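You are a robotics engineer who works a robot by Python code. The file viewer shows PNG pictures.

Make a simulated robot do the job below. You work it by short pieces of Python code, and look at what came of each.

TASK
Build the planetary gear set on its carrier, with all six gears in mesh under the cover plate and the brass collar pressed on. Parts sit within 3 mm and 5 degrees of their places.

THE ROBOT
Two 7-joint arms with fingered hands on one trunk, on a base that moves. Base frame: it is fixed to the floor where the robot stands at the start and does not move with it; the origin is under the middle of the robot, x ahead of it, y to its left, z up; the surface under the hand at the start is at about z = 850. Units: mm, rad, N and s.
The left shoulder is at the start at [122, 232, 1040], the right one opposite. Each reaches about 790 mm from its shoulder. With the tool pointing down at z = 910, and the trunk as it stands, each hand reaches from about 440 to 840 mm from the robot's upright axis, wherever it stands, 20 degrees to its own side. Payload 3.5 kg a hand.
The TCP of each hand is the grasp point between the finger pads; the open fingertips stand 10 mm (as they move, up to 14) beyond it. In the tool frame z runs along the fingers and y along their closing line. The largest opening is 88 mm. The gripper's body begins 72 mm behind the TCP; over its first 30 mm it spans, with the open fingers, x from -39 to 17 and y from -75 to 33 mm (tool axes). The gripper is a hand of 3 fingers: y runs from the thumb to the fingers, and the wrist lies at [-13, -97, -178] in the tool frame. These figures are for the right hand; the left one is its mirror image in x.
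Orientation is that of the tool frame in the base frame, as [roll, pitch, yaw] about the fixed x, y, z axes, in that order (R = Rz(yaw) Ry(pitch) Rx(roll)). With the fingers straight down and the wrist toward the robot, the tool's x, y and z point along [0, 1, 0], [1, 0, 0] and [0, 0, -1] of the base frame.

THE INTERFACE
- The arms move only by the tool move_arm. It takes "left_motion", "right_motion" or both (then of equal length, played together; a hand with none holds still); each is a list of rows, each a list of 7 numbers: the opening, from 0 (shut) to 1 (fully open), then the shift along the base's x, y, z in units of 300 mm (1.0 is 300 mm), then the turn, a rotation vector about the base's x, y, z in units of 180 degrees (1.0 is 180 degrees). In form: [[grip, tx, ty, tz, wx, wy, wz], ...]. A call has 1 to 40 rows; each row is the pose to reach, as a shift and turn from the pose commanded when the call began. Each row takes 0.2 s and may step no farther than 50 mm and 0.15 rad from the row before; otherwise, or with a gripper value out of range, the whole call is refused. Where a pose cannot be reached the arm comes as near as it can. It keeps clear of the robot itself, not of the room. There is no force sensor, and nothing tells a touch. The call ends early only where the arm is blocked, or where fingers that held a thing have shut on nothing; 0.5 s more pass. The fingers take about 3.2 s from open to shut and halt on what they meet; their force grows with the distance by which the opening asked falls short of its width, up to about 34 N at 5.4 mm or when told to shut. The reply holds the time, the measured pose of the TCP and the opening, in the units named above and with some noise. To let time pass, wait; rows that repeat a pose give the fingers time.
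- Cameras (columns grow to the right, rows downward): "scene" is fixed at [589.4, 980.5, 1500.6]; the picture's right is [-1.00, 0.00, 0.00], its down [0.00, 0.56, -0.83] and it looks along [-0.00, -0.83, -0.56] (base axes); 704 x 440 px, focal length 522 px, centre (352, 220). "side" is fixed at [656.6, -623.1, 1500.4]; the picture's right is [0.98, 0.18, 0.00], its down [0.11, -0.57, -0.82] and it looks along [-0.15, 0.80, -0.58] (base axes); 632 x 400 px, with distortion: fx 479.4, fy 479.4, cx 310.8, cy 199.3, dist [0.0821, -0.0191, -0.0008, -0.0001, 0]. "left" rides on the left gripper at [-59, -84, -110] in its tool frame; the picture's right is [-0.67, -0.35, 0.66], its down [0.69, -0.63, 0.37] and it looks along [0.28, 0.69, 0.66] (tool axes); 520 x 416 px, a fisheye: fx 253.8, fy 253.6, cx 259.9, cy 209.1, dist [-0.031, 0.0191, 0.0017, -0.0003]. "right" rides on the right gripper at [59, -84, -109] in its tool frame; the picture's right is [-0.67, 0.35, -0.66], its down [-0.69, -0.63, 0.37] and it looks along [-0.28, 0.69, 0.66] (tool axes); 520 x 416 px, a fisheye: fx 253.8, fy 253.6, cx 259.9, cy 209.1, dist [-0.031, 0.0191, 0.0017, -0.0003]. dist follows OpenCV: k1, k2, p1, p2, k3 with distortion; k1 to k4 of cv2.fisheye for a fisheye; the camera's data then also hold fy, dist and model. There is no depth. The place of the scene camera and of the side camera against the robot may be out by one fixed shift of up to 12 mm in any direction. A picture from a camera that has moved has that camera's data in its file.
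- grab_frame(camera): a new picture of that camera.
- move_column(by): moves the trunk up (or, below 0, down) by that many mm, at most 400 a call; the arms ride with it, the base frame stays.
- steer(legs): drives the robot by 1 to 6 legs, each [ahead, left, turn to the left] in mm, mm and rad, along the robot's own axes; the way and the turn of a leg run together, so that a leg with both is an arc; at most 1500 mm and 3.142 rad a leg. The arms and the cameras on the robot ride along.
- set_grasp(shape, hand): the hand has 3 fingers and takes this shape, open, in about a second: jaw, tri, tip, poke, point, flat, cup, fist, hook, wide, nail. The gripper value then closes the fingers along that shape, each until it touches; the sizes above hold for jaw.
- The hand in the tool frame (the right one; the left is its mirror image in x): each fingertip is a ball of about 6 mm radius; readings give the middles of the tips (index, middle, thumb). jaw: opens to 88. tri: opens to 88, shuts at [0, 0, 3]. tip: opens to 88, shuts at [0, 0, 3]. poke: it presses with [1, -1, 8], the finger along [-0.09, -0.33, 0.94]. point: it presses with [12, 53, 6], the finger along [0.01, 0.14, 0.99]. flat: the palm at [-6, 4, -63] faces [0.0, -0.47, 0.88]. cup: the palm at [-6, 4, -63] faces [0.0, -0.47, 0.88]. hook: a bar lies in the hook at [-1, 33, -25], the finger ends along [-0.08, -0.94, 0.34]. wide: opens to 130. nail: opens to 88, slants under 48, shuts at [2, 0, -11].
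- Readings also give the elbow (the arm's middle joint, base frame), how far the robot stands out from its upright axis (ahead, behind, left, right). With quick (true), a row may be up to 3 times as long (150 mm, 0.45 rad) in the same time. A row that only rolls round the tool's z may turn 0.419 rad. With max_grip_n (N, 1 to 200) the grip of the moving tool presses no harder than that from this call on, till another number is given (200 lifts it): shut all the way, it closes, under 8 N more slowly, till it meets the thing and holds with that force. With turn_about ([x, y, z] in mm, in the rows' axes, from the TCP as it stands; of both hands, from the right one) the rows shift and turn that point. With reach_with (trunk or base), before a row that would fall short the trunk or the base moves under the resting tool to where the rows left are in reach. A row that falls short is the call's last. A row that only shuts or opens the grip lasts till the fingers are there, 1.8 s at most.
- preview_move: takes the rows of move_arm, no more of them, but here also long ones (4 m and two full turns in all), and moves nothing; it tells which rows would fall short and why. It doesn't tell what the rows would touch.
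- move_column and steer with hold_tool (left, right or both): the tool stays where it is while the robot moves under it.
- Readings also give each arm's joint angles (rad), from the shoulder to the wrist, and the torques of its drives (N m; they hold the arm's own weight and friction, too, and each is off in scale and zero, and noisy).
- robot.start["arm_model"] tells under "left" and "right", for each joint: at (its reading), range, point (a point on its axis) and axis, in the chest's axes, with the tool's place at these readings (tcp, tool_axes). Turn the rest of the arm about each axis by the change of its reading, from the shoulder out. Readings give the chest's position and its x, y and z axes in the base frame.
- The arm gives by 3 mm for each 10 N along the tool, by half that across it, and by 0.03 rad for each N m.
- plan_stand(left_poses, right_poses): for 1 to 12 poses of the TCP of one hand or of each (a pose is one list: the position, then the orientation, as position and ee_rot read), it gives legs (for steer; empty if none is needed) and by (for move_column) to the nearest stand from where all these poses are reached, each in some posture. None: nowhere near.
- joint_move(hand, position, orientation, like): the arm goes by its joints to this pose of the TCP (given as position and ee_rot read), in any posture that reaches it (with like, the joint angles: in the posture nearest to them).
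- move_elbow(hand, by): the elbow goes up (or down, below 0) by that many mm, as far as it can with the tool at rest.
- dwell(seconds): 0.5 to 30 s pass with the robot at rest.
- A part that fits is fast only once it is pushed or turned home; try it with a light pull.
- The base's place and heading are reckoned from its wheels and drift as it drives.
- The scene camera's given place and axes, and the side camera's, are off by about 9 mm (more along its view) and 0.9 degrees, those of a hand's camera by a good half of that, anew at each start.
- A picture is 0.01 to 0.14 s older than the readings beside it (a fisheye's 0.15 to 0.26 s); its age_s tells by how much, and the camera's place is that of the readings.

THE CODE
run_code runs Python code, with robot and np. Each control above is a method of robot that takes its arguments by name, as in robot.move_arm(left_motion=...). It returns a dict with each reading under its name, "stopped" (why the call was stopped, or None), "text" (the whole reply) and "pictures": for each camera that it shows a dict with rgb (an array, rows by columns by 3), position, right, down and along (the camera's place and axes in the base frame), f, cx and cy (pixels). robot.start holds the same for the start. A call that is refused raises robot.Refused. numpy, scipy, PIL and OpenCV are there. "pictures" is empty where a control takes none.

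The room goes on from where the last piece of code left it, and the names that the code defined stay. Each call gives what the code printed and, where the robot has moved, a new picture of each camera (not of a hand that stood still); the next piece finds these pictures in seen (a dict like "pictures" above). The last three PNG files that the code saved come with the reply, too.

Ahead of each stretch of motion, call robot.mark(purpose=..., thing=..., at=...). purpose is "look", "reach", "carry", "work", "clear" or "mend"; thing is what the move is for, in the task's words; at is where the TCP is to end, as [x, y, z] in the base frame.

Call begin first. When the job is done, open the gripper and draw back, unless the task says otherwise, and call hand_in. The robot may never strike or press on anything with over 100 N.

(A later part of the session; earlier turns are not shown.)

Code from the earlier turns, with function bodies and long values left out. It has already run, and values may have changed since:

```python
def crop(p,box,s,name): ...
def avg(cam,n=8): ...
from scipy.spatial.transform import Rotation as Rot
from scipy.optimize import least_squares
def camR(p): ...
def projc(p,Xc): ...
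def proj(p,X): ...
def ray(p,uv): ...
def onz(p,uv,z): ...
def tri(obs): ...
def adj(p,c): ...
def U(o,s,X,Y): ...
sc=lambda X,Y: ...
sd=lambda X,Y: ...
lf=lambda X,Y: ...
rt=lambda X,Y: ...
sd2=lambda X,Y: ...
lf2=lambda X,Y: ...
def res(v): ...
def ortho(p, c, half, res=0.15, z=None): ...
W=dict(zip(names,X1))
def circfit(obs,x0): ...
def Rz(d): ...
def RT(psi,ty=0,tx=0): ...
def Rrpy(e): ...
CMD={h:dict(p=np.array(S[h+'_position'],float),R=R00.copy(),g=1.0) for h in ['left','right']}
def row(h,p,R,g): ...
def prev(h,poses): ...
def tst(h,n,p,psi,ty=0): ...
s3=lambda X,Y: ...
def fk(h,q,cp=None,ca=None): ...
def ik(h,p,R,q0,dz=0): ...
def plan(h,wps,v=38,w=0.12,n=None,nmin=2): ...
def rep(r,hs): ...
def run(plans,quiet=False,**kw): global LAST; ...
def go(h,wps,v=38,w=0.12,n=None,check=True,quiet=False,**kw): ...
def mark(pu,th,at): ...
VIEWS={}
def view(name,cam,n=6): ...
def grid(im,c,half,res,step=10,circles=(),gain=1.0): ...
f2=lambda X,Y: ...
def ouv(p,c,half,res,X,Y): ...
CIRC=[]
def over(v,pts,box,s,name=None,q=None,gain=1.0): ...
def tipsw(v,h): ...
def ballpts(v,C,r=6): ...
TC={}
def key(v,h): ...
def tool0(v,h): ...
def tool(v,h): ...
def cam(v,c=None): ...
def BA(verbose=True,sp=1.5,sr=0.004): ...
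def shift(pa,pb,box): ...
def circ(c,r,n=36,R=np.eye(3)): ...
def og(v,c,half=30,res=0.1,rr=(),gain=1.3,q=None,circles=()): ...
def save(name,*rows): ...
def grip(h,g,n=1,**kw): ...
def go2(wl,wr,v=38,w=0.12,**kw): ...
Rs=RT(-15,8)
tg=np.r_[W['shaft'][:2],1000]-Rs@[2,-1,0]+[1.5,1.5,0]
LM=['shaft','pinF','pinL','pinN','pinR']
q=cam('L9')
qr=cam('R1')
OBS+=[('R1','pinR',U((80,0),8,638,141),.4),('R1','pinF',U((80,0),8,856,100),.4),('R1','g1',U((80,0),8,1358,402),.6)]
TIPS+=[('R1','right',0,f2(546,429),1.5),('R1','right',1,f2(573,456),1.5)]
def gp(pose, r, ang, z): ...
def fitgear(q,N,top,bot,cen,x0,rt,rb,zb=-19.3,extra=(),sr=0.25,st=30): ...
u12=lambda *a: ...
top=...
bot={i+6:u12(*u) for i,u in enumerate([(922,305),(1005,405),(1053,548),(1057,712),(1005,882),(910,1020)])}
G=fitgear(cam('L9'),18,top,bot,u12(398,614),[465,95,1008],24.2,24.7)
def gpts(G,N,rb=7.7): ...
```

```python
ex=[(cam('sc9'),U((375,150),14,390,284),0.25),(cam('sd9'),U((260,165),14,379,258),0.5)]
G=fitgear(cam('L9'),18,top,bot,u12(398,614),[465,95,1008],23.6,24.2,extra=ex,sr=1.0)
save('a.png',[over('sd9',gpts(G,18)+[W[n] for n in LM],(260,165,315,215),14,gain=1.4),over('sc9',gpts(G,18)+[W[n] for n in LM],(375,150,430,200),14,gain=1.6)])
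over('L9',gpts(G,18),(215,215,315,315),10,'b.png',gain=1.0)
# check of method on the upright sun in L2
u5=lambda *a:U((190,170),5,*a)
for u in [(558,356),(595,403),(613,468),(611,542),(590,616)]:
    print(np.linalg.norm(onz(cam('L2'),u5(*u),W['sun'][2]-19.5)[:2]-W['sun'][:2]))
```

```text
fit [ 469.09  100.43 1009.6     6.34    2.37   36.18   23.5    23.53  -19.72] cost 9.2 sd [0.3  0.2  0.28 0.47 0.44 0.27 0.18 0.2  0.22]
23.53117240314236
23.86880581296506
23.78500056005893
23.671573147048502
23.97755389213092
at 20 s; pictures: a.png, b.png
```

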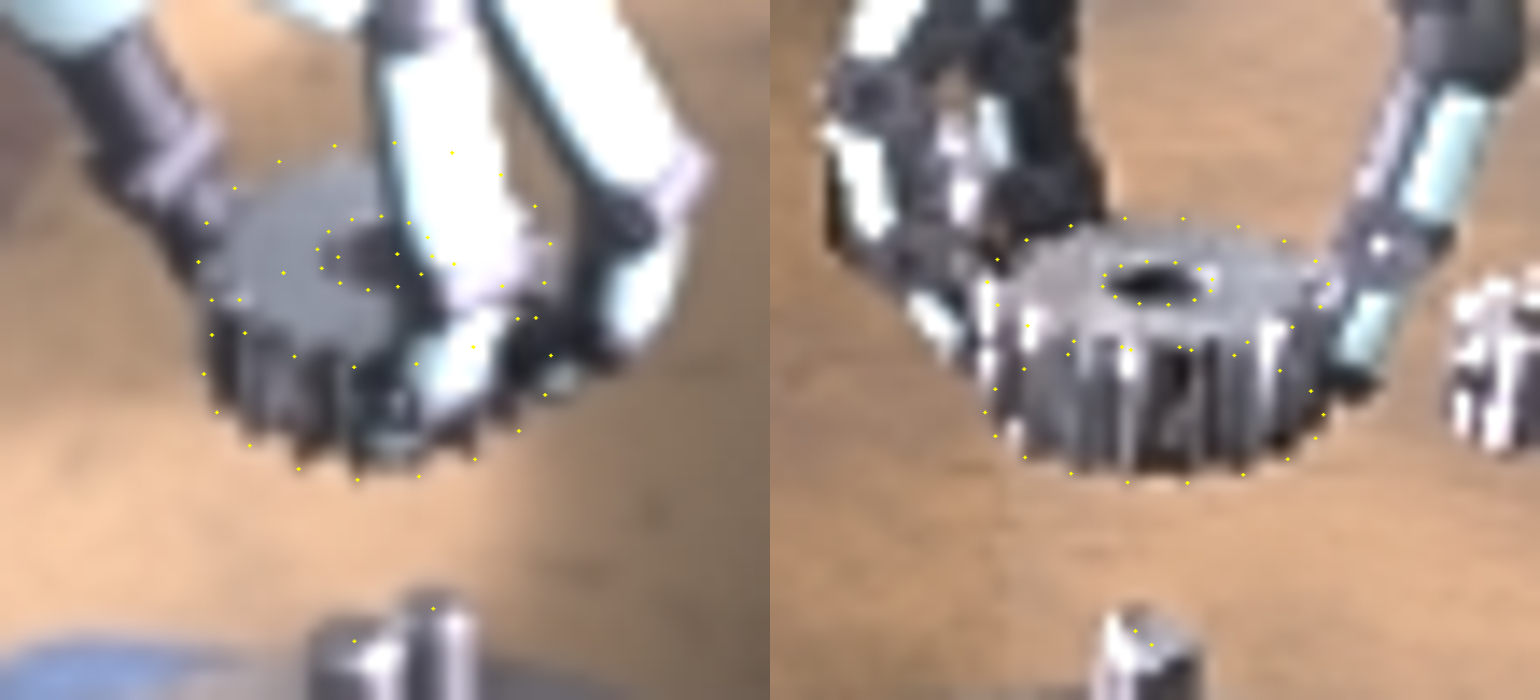

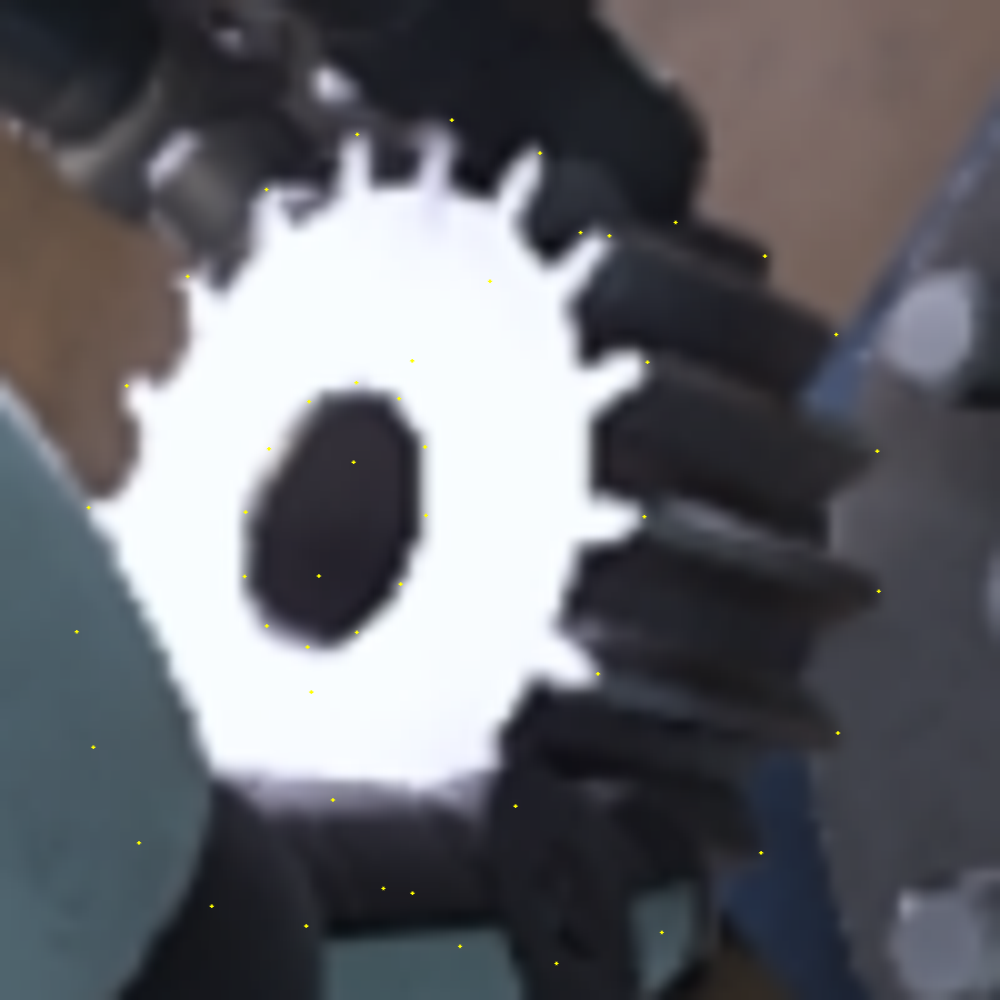

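```python
def aim(h,v,G,target,dyaw=0,lev=1.0):
    P,R=tool(v,h);c=VIEWS[v]['cmd'][h]
    D=Rz(dyaw)@Rot.from_rotvec(-lev*np.radians([G[3],G[4],0])).as_matrix()
    Pn=np.array(target,float)+D@(P-G[:3])
    return c['p']+(Pn-P),D@c['R']
def carryG(G,v0,v1):
    q0,q1=cam(v0),cam(v1);D=camR(q1)@camR(q0).T;G2=G.copy();G2[:3]=q1['position']+D@(G[:3]-q0['position'])
    Rg=D@Rot.from_rotvec(np.radians([G[3],G[4],0])).as_matrix()@Rz(G[5]);n=Rg[:,2];ax=np.cross([0,0,1],n);rv=ax/np.linalg.norm(ax)*np.arccos(min(1,n[2]))
    G2[3:5]=np.degrees(rv[:2]);M=Rot.from_rotvec(rv).as_matrix().T@Rg;G2[5]=np.degrees(np.arctan2(M[1,0],M[0,0]));return G2
pn,Rn=aim('left','L9',G,np.r_[W['shaft'][:2],972])
go('left',[(pn,Rn,None)],v=10,w=0.04)
view('L10','left');view('sd10','side');view('sc10','scene');TC[key('L10','left')]=TC[key('L9','left')].copy()
G1=carryG(G,'L9','L10');print(G1)
save('a.png',[og('L10',W[n],12,0.08,rr=(6 if n=='shaft' else 5,),gain=1.6) for n in LM],
 [og('L10',W[n],24,0.16,rr=(6.7,12.5)) for n in ['g4','collar','g2','g3','g1']])
over('L10',gpts(G1,18),(215,215,315,315),12,'b.png',gain=1.0)
save('c.png',[over('sd10',gpts(G1,18)+[W[n] for n in LM],(260,180,315,240),14,gain=1.4),over('sc10',gpts(G1,18)+[W[n] for n in LM],(375,165,430,225),14,gain=1.6)])
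```

```text
left pos [460.5, 90.8, 964.2] err [-2.68  0.67  1.62] roterr [0.01 0.05 0.1 ] w 25.3
   tips [[-10.4, 16.0, 2.3], [10.9, 26.5, 3.9], [8.1, -21.8, 0.3]] elbow [369.8, 403.7, 1072.4]
   q [1.737, 1.068, -0.871, 2.367, 1.915, -2.098, 2.058] tau [12.62, 1.93, 3.32, -2.71, -0.86, -0.11, 0.05]
t 21.7 stopped None chest [63.9, -0.5, 1027.6] [1.0, -0.3, 0.002]
[463.67  96.44 970.66  -0.07  -0.07  36.23  23.5   23.53 -19.72]
at 22 s; pictures: scene, left, side, a.png, b.png, c.png
```

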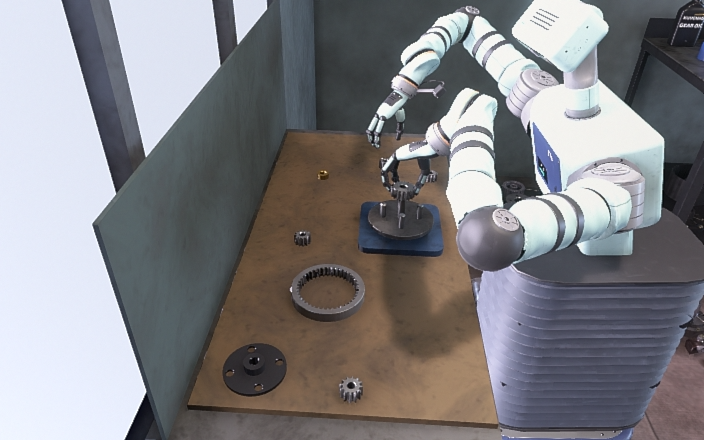

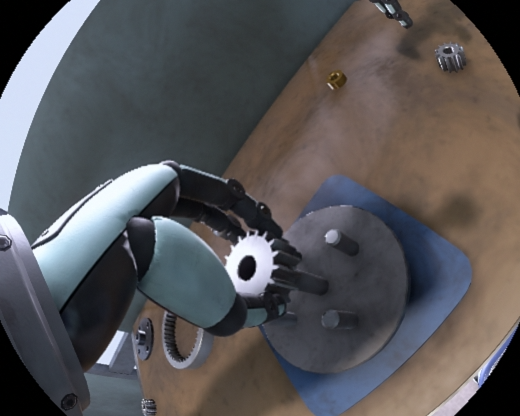

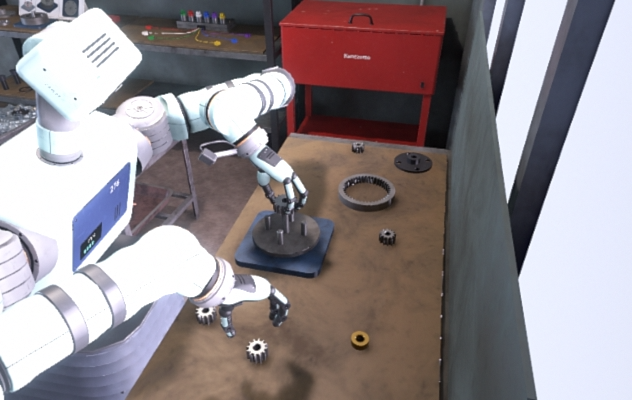

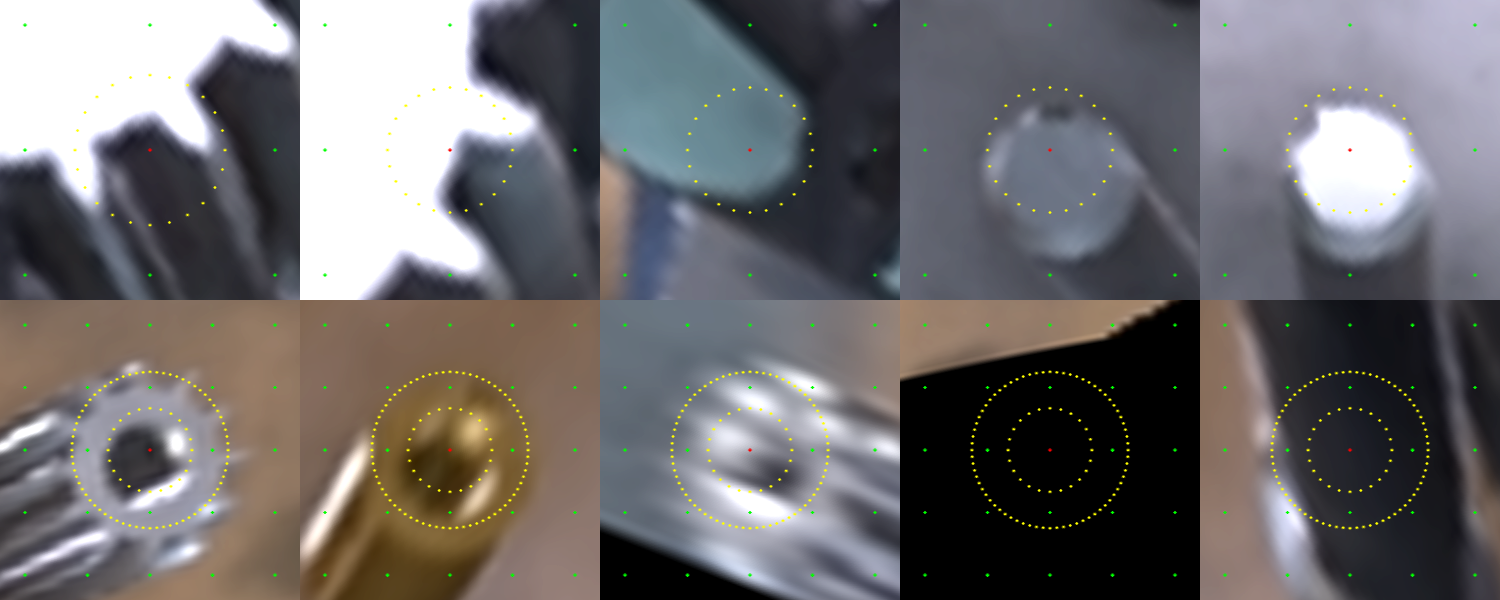

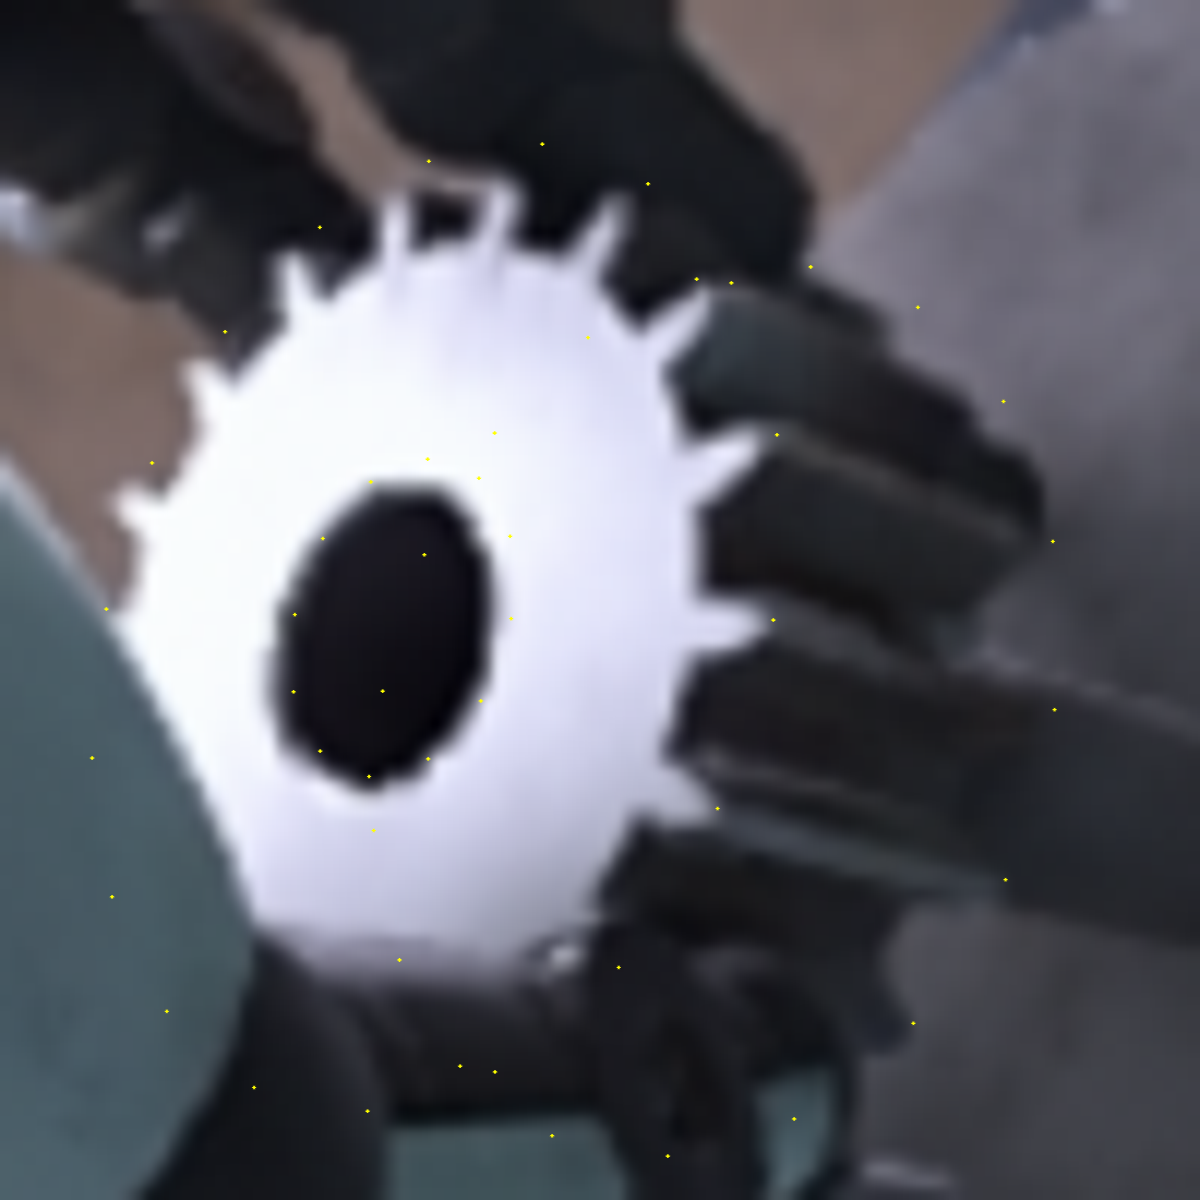

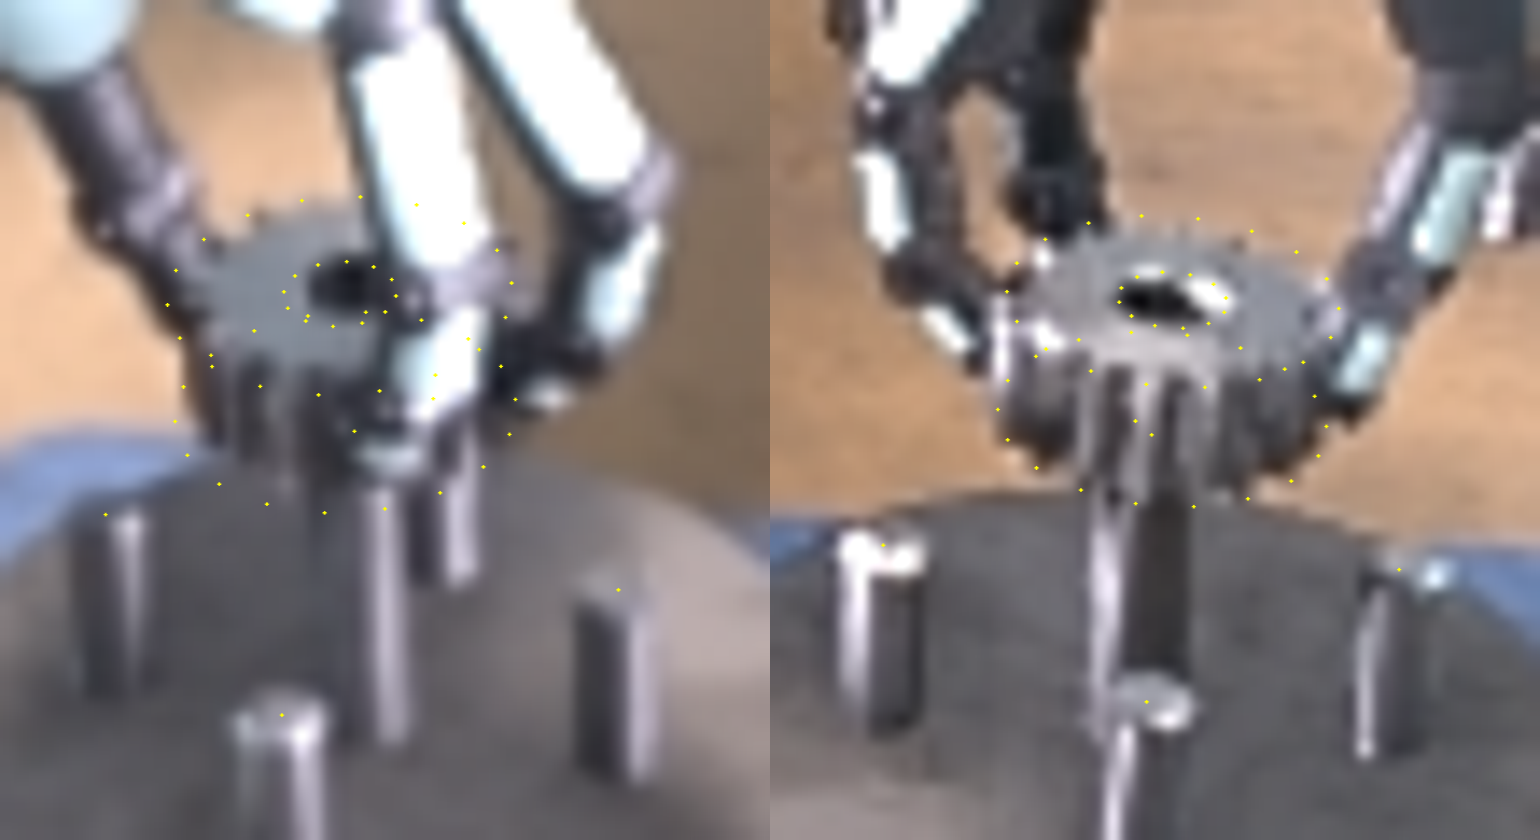

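```python
def loc(v,obs,circs=(),sp=1.0,sr=0.004):
    h=VIEWS[v]['cam']
    def f(c):
        q=cam(v,c*[1,1,1,.01,.01,.01]);r=[]
        for X,uv,sg in obs: r+=list((proj(q,X)-uv)/sg)
        for C,rad,uv,sg in circs: r.append((np.linalg.norm(onz(q,uv,C[2])[:2]-C[:2])-rad)/sg)
        return np.r_[r,c[:3]/sp,c[3:]*.01/sr]
    s=least_squares(f,np.zeros(6));TC[key(v,h)]=s.x*[1,1,1,.01,.01,.01]
    print('loc',v,s.x*[1,1,1,.573,.573,.573],'cost',round(s.cost,1),'sd',np.sqrt(np.diag(np.linalg.inv(s.jac.T@s.jac)))[:3])
def ob(v,n,half,res,X,Y,sg=0.35):
    Xw=W[n] if isinstance(n,str) else np.array(n,float);return (Xw,ouv(cam(v),Xw,half,res,X,Y),sg)
loc('L10',[ob('L10','pinN',12,.08,156,168),ob('L10','pinR',12,.08,153,167),ob('L10','g4',24,.16,145,162),ob('L10','collar',24,.16,150,157,.5),ob('L10','g2',24,.16,155,165,.8)])
top={i+1:u12(*u) for i,u in enumerate([(114,494),(186,362),(285,253),(397,190),(511,184),(622,194),(722,288),(776,432),(775,618),(724,810)])}
bot={6:u12(888,325),8:u12(1040,538),11:u12(908,1040)}
ex=[(cam('sc10'),U((375,165),14,404,298),0.25),(cam('sd10'),U((260,180),14,362,286),0.5)]
G=fitgear(cam('L10'),18,top,bot,u12(380,632),[465,95,971],23.5,23.6,zb=-19.7,extra=ex,sr=0.2)
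```

```text
loc L10 [ 0.46  0.8   0.15 -0.06  0.06 -0.01] cost 1.5 sd [0.29 0.21 0.44]
fit [464.32  97.65 971.86   2.29  -1.64 399.42  23.42  23.79 -19.79] cost 13.9 sd [0.3  0.16 0.28 0.51 0.46 0.29 0.14 0.15 0.26]
at 22 s; pictures: none, as the robot has not moved
```

```python
pn,Rn=aim('left','L10',G,np.r_[W['shaft'][:2],969.5])
go('left',[(pn,Rn,None),(pn-[0,0,8],None,None)],v=3,w=0.02)
view('L11','left');view('sd11','side');view('sc11','scene');TC[key('L11','left')]=TC[key('L10','left')].copy()
G1=carryG(G,'L10','L11');print(G1)
over('L11',gpts(G1,18)+[W[n] for n in LM],(215,205,375,345),7,'b.png',gain=1.3)
save('c.png',[over('sd11',gpts(G1,18)+[W[n] for n in LM],(260,180,315,240),12,gain=1.4),over('sc11',gpts(G1,18)+[W[n] for n in LM],(375,165,430,225),12,gain=1.6)])
```

```text
left pos [460.3, 87.1, 959.8] err [-3.25 -1.09  7.23] roterr [ 0.03 -0.29  0.18] w 24.8
   tips [[-8.7, 12.4, 1.3], [4.7, 22.9, 1.7], [5.4, -23.6, 1.8]] elbow [371.7, 403.1, 1060.5]
   q [1.693, 1.066, -0.846, 2.358, 1.885, -2.054, 2.035] tau [8.04, 1.49, 0.83, -2.21, 0.03, 0.12, 0.06]
t 23.6 stopped None chest [61.5, 1.1, 1027.0] [1.0, -0.3, 0.002]
[464.91  95.58 967.45  -0.09  -0.43  39.39  23.42  23.79 -19.79]
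at 24 s; pictures: scene, left, side, b.png, c.png
```

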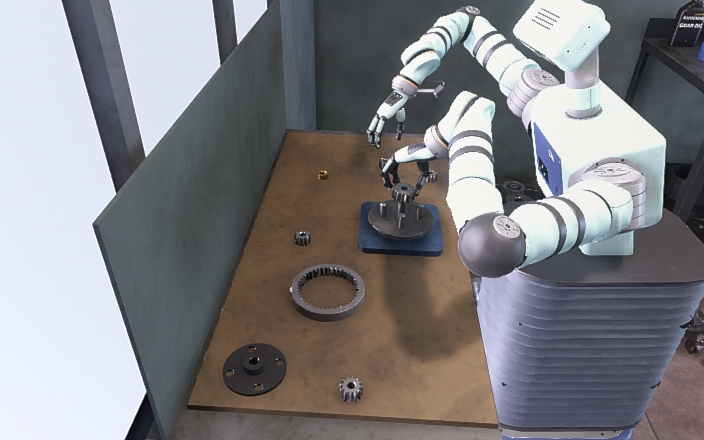

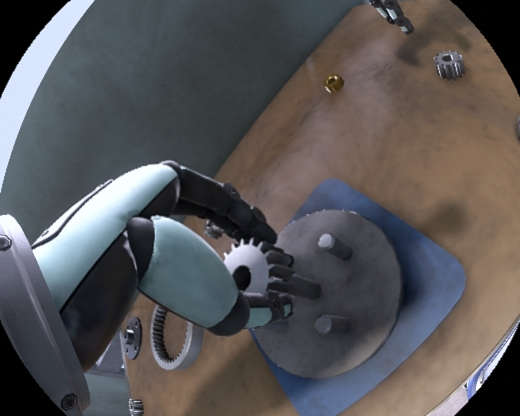

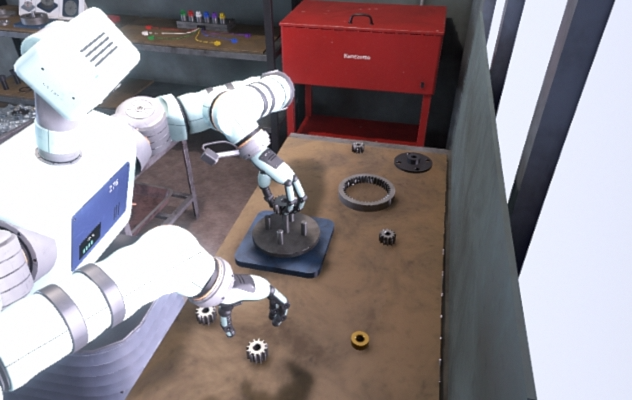

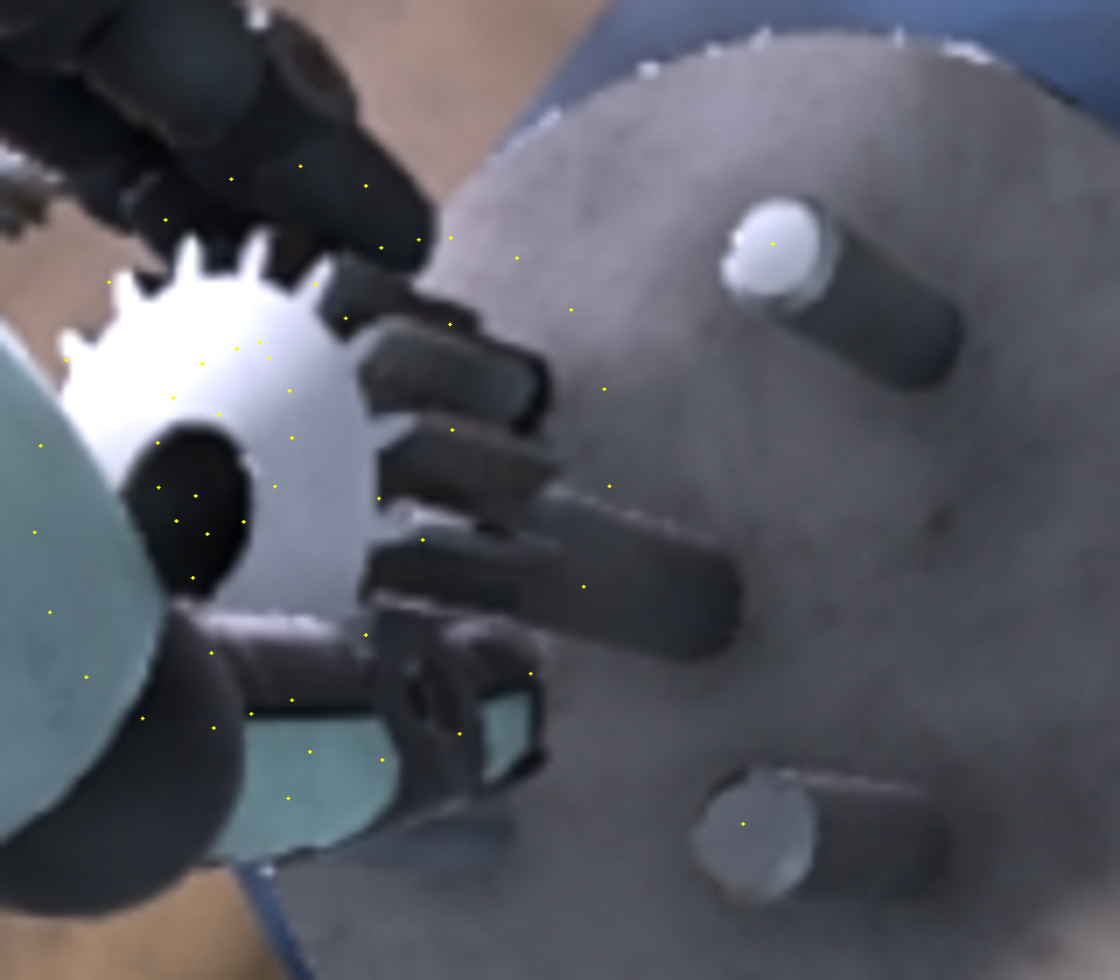

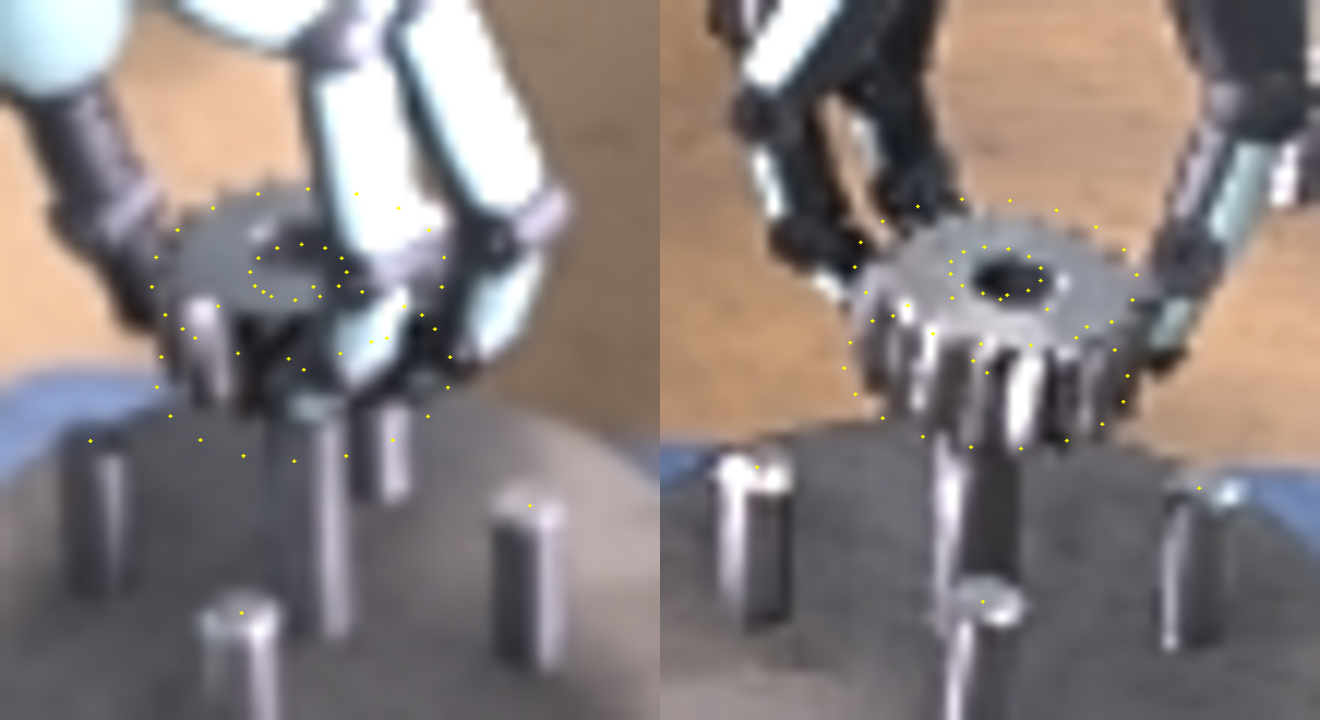

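```python
def lmsheet(v,names,name='a.png'):
    ims=[og(v,W[n],12,0.08,rr=(6 if n=='shaft' else 5,),gain=1.6) if n in LM else og(v,W[n],24,0.16,rr=(6.7,12.5)) for n in names]
    save(name,ims)
lmsheet('L11',['pinN','pinR','g4','collar','g2'])
over('L11',[],(210,225,310,325),12,'b.png',gain=1.2)
save('c.png',[over('sd11',[],(260,180,315,240),14,gain=1.6),over('sc11',[],(375,165,430,225),14,gain=1.6)])
```

```text
at 24 s; pictures: a.png, b.png, c.png
```

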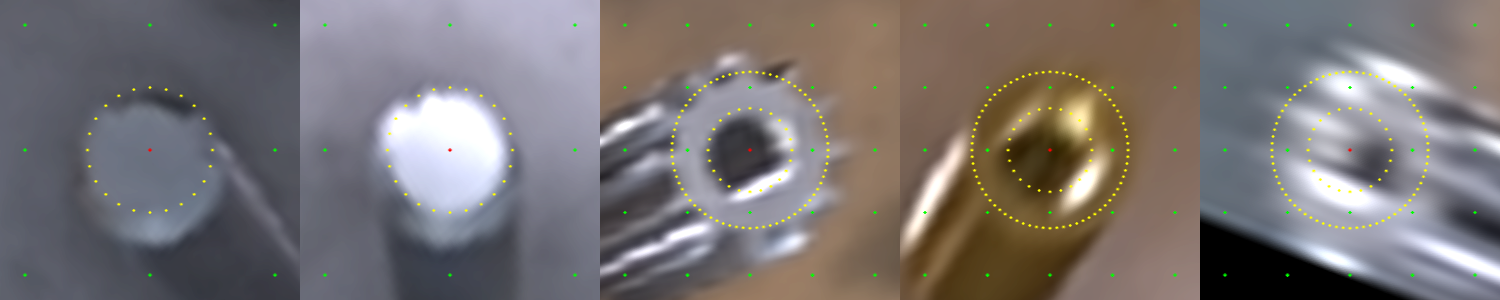

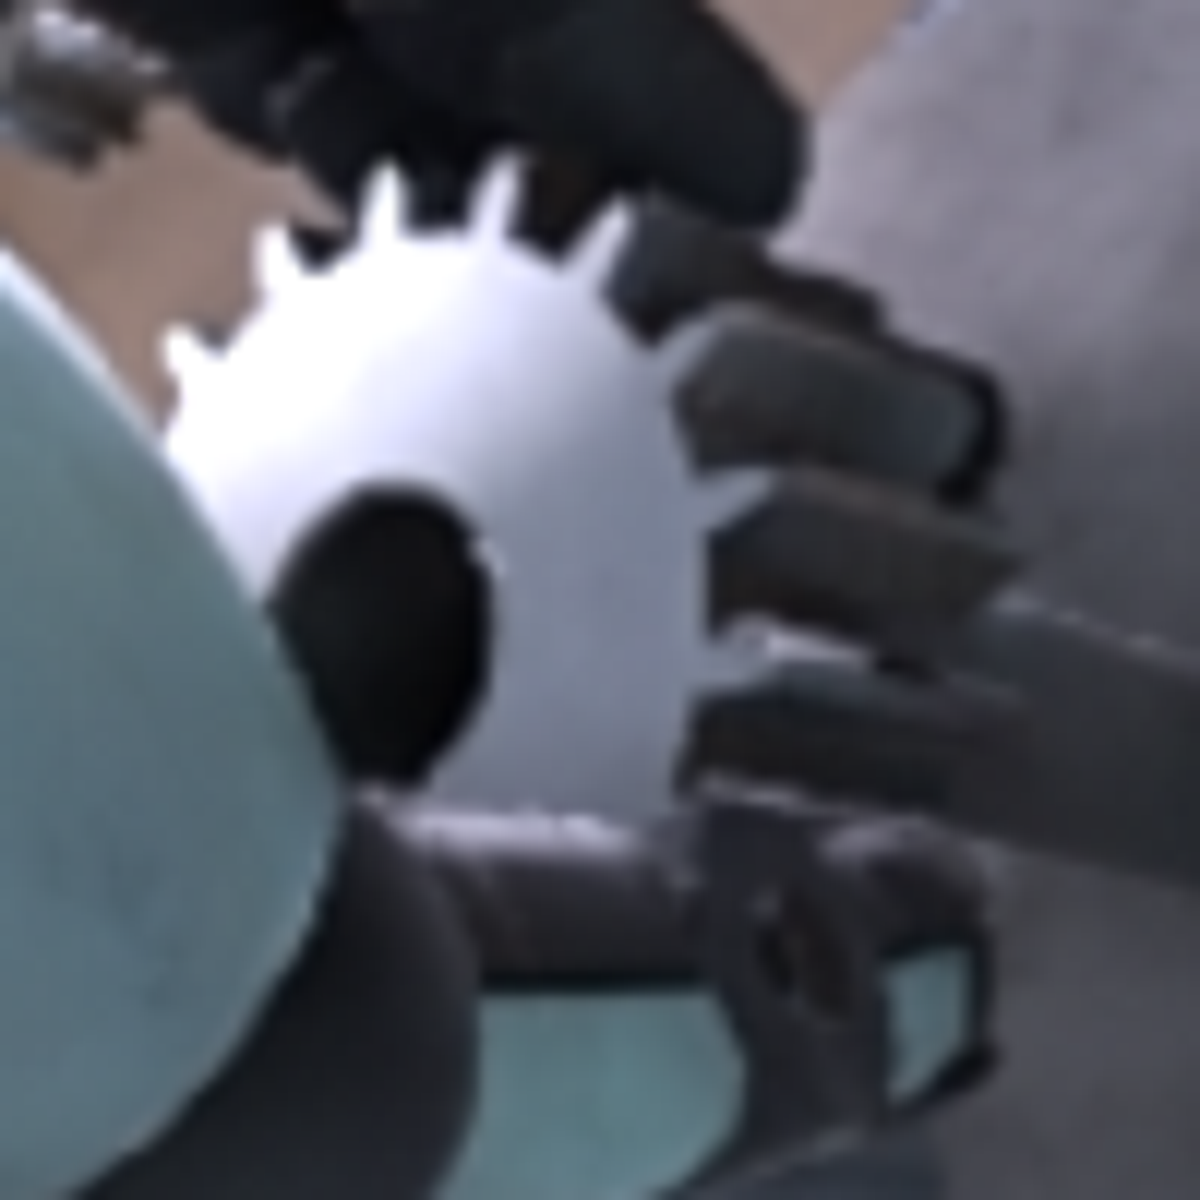

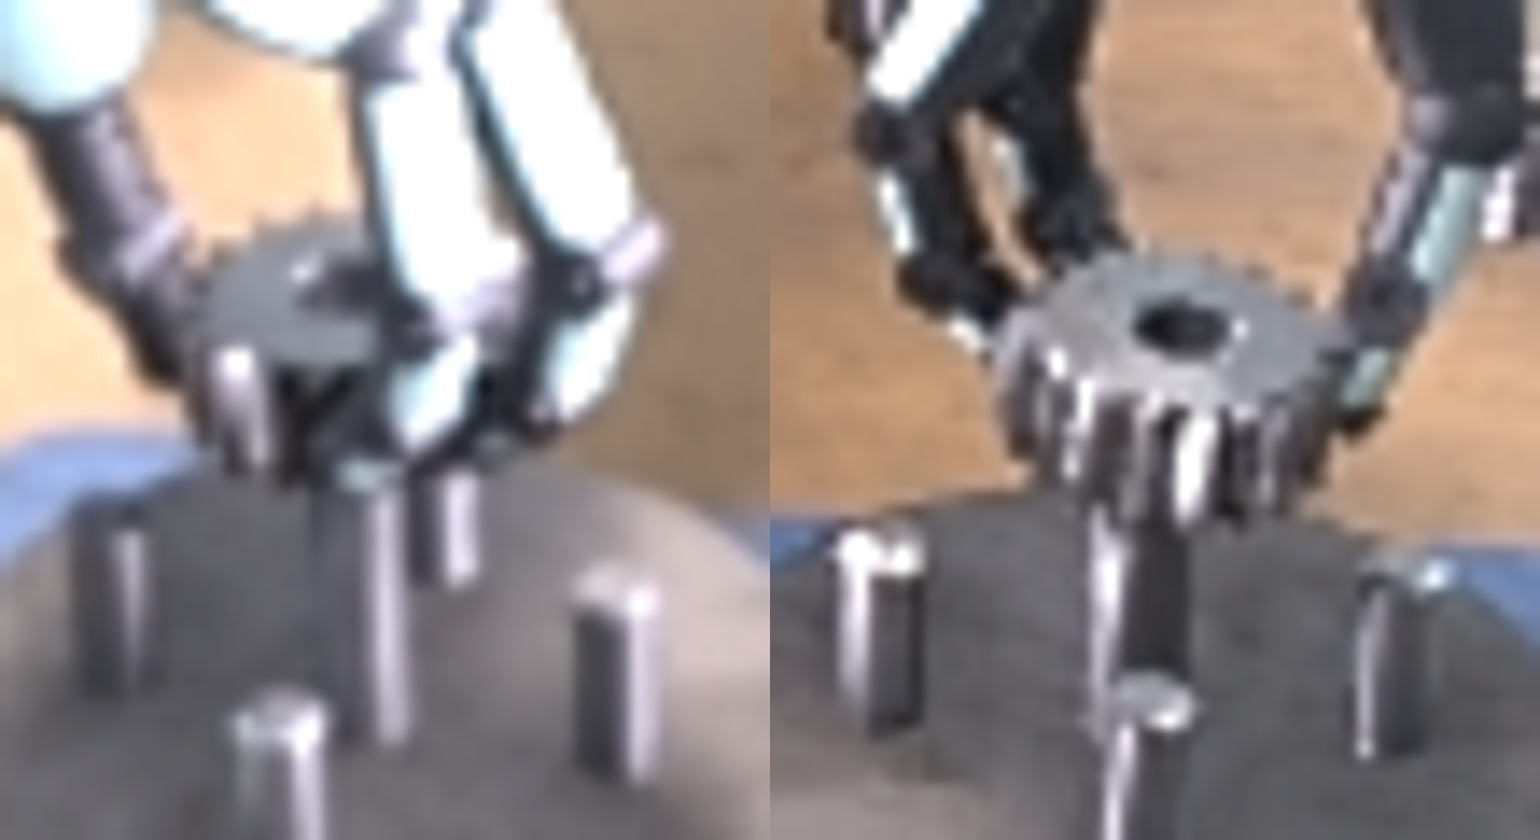

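```python
loc('L11',[ob('L11','pinN',12,.08,146,161),ob('L11','pinR',12,.08,146,156),ob('L11','g4',24,.16,148,156),ob('L11','collar',24,.16,153,153,.5),ob('L11','g2',24,.16,155,155,.8)],sp=1.5)
uu=lambda *a:U((210,225),12,*a)
top={i+2:uu(*u) for i,u in enumerate([(166,326),(270,222),(387,160),(514,152),(634,196),(730,308),(778,472),(782,662)])}
bot={6:uu(888,305),8:uu(1030,558),9:uu(1022,712)}
ex=[(cam('sc11'),U((375,165),14,418,327),0.25),(cam('sd11'),U((260,180),14,352,283),0.5)]
G=fitgear(cam('L11'),18,top,bot,uu(376,645),[465,95,971],23.5,23.6,zb=-19.7,extra=ex,sr=0.2)
print('bottom centre',gp(G,0,0,-20),W['shaft'])
```

```text
loc L11 [ 1.19  0.48  0.09 -0.03  0.06  0.04] cost 1.3 sd [0.29 0.2  0.47]
fit [462.52 100.91 969.19  -0.69  -4.19  37.21  23.67  23.45 -19.51] cost 10.9 sd [0.3  0.16 0.3  0.65 0.56 0.35 0.15 0.17 0.29]
bottom centre [463.98 100.67 949.25] [464.91  96.01 947.81]
at 24 s; pictures: none, as the robot has not moved
```

```python
c=CMD['left']
mark('carry','sun gear',[460,84,908])
go('left',[(c['p']+[0,0,6],None,None),(c['p']+[0,-3,10],None,None)],v=3,max_grip_n=14)
def look(tag,h,prevv=None):
    v=h[0].upper()+str(tag);view(v,h);view('sd%s'%tag,'side');view('sc%s'%tag,'scene')
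    if prevv is not None and key(prevv,h) in TC: TC[key(v,h)]=TC[key(prevv,h)].copy()
    return v
look(12,'left','L11')
lmsheet('L12',['pinN','pinR','g4','collar','g2'])
over('L12',[],(210,220,310,320),12,'b.png',gain=1.2)
save('c.png',[over('sd12',[],(260,180,315,240),14,gain=1.6),over('sc12',[],(375,165,430,225),14,gain=1.6)])
```

```text
left pos [461.2, 82.8, 965.2] err [-2.35 -2.39  2.63] roterr [-0.09 -0.08  0.12] w 30.7
   tips [[-4.8, 14.1, 2.8], [8.8, 25.0, 3.3], [6.9, -23.6, 2.5]] elbow [375.6, 400.4, 1068.3]
   q [1.724, 1.061, -0.853, 2.347, 1.908, -2.058, 2.046] tau [13.76, 2.04, 3.4, -2.56, -0.72, -0.14, 0.1]
t 25.3 stopped None chest [64.1, 0.0, 1028.0] [1.0, -0.3, 0.002]
at 25 s; pictures: scene, left, side, a.png, b.png, c.png
```

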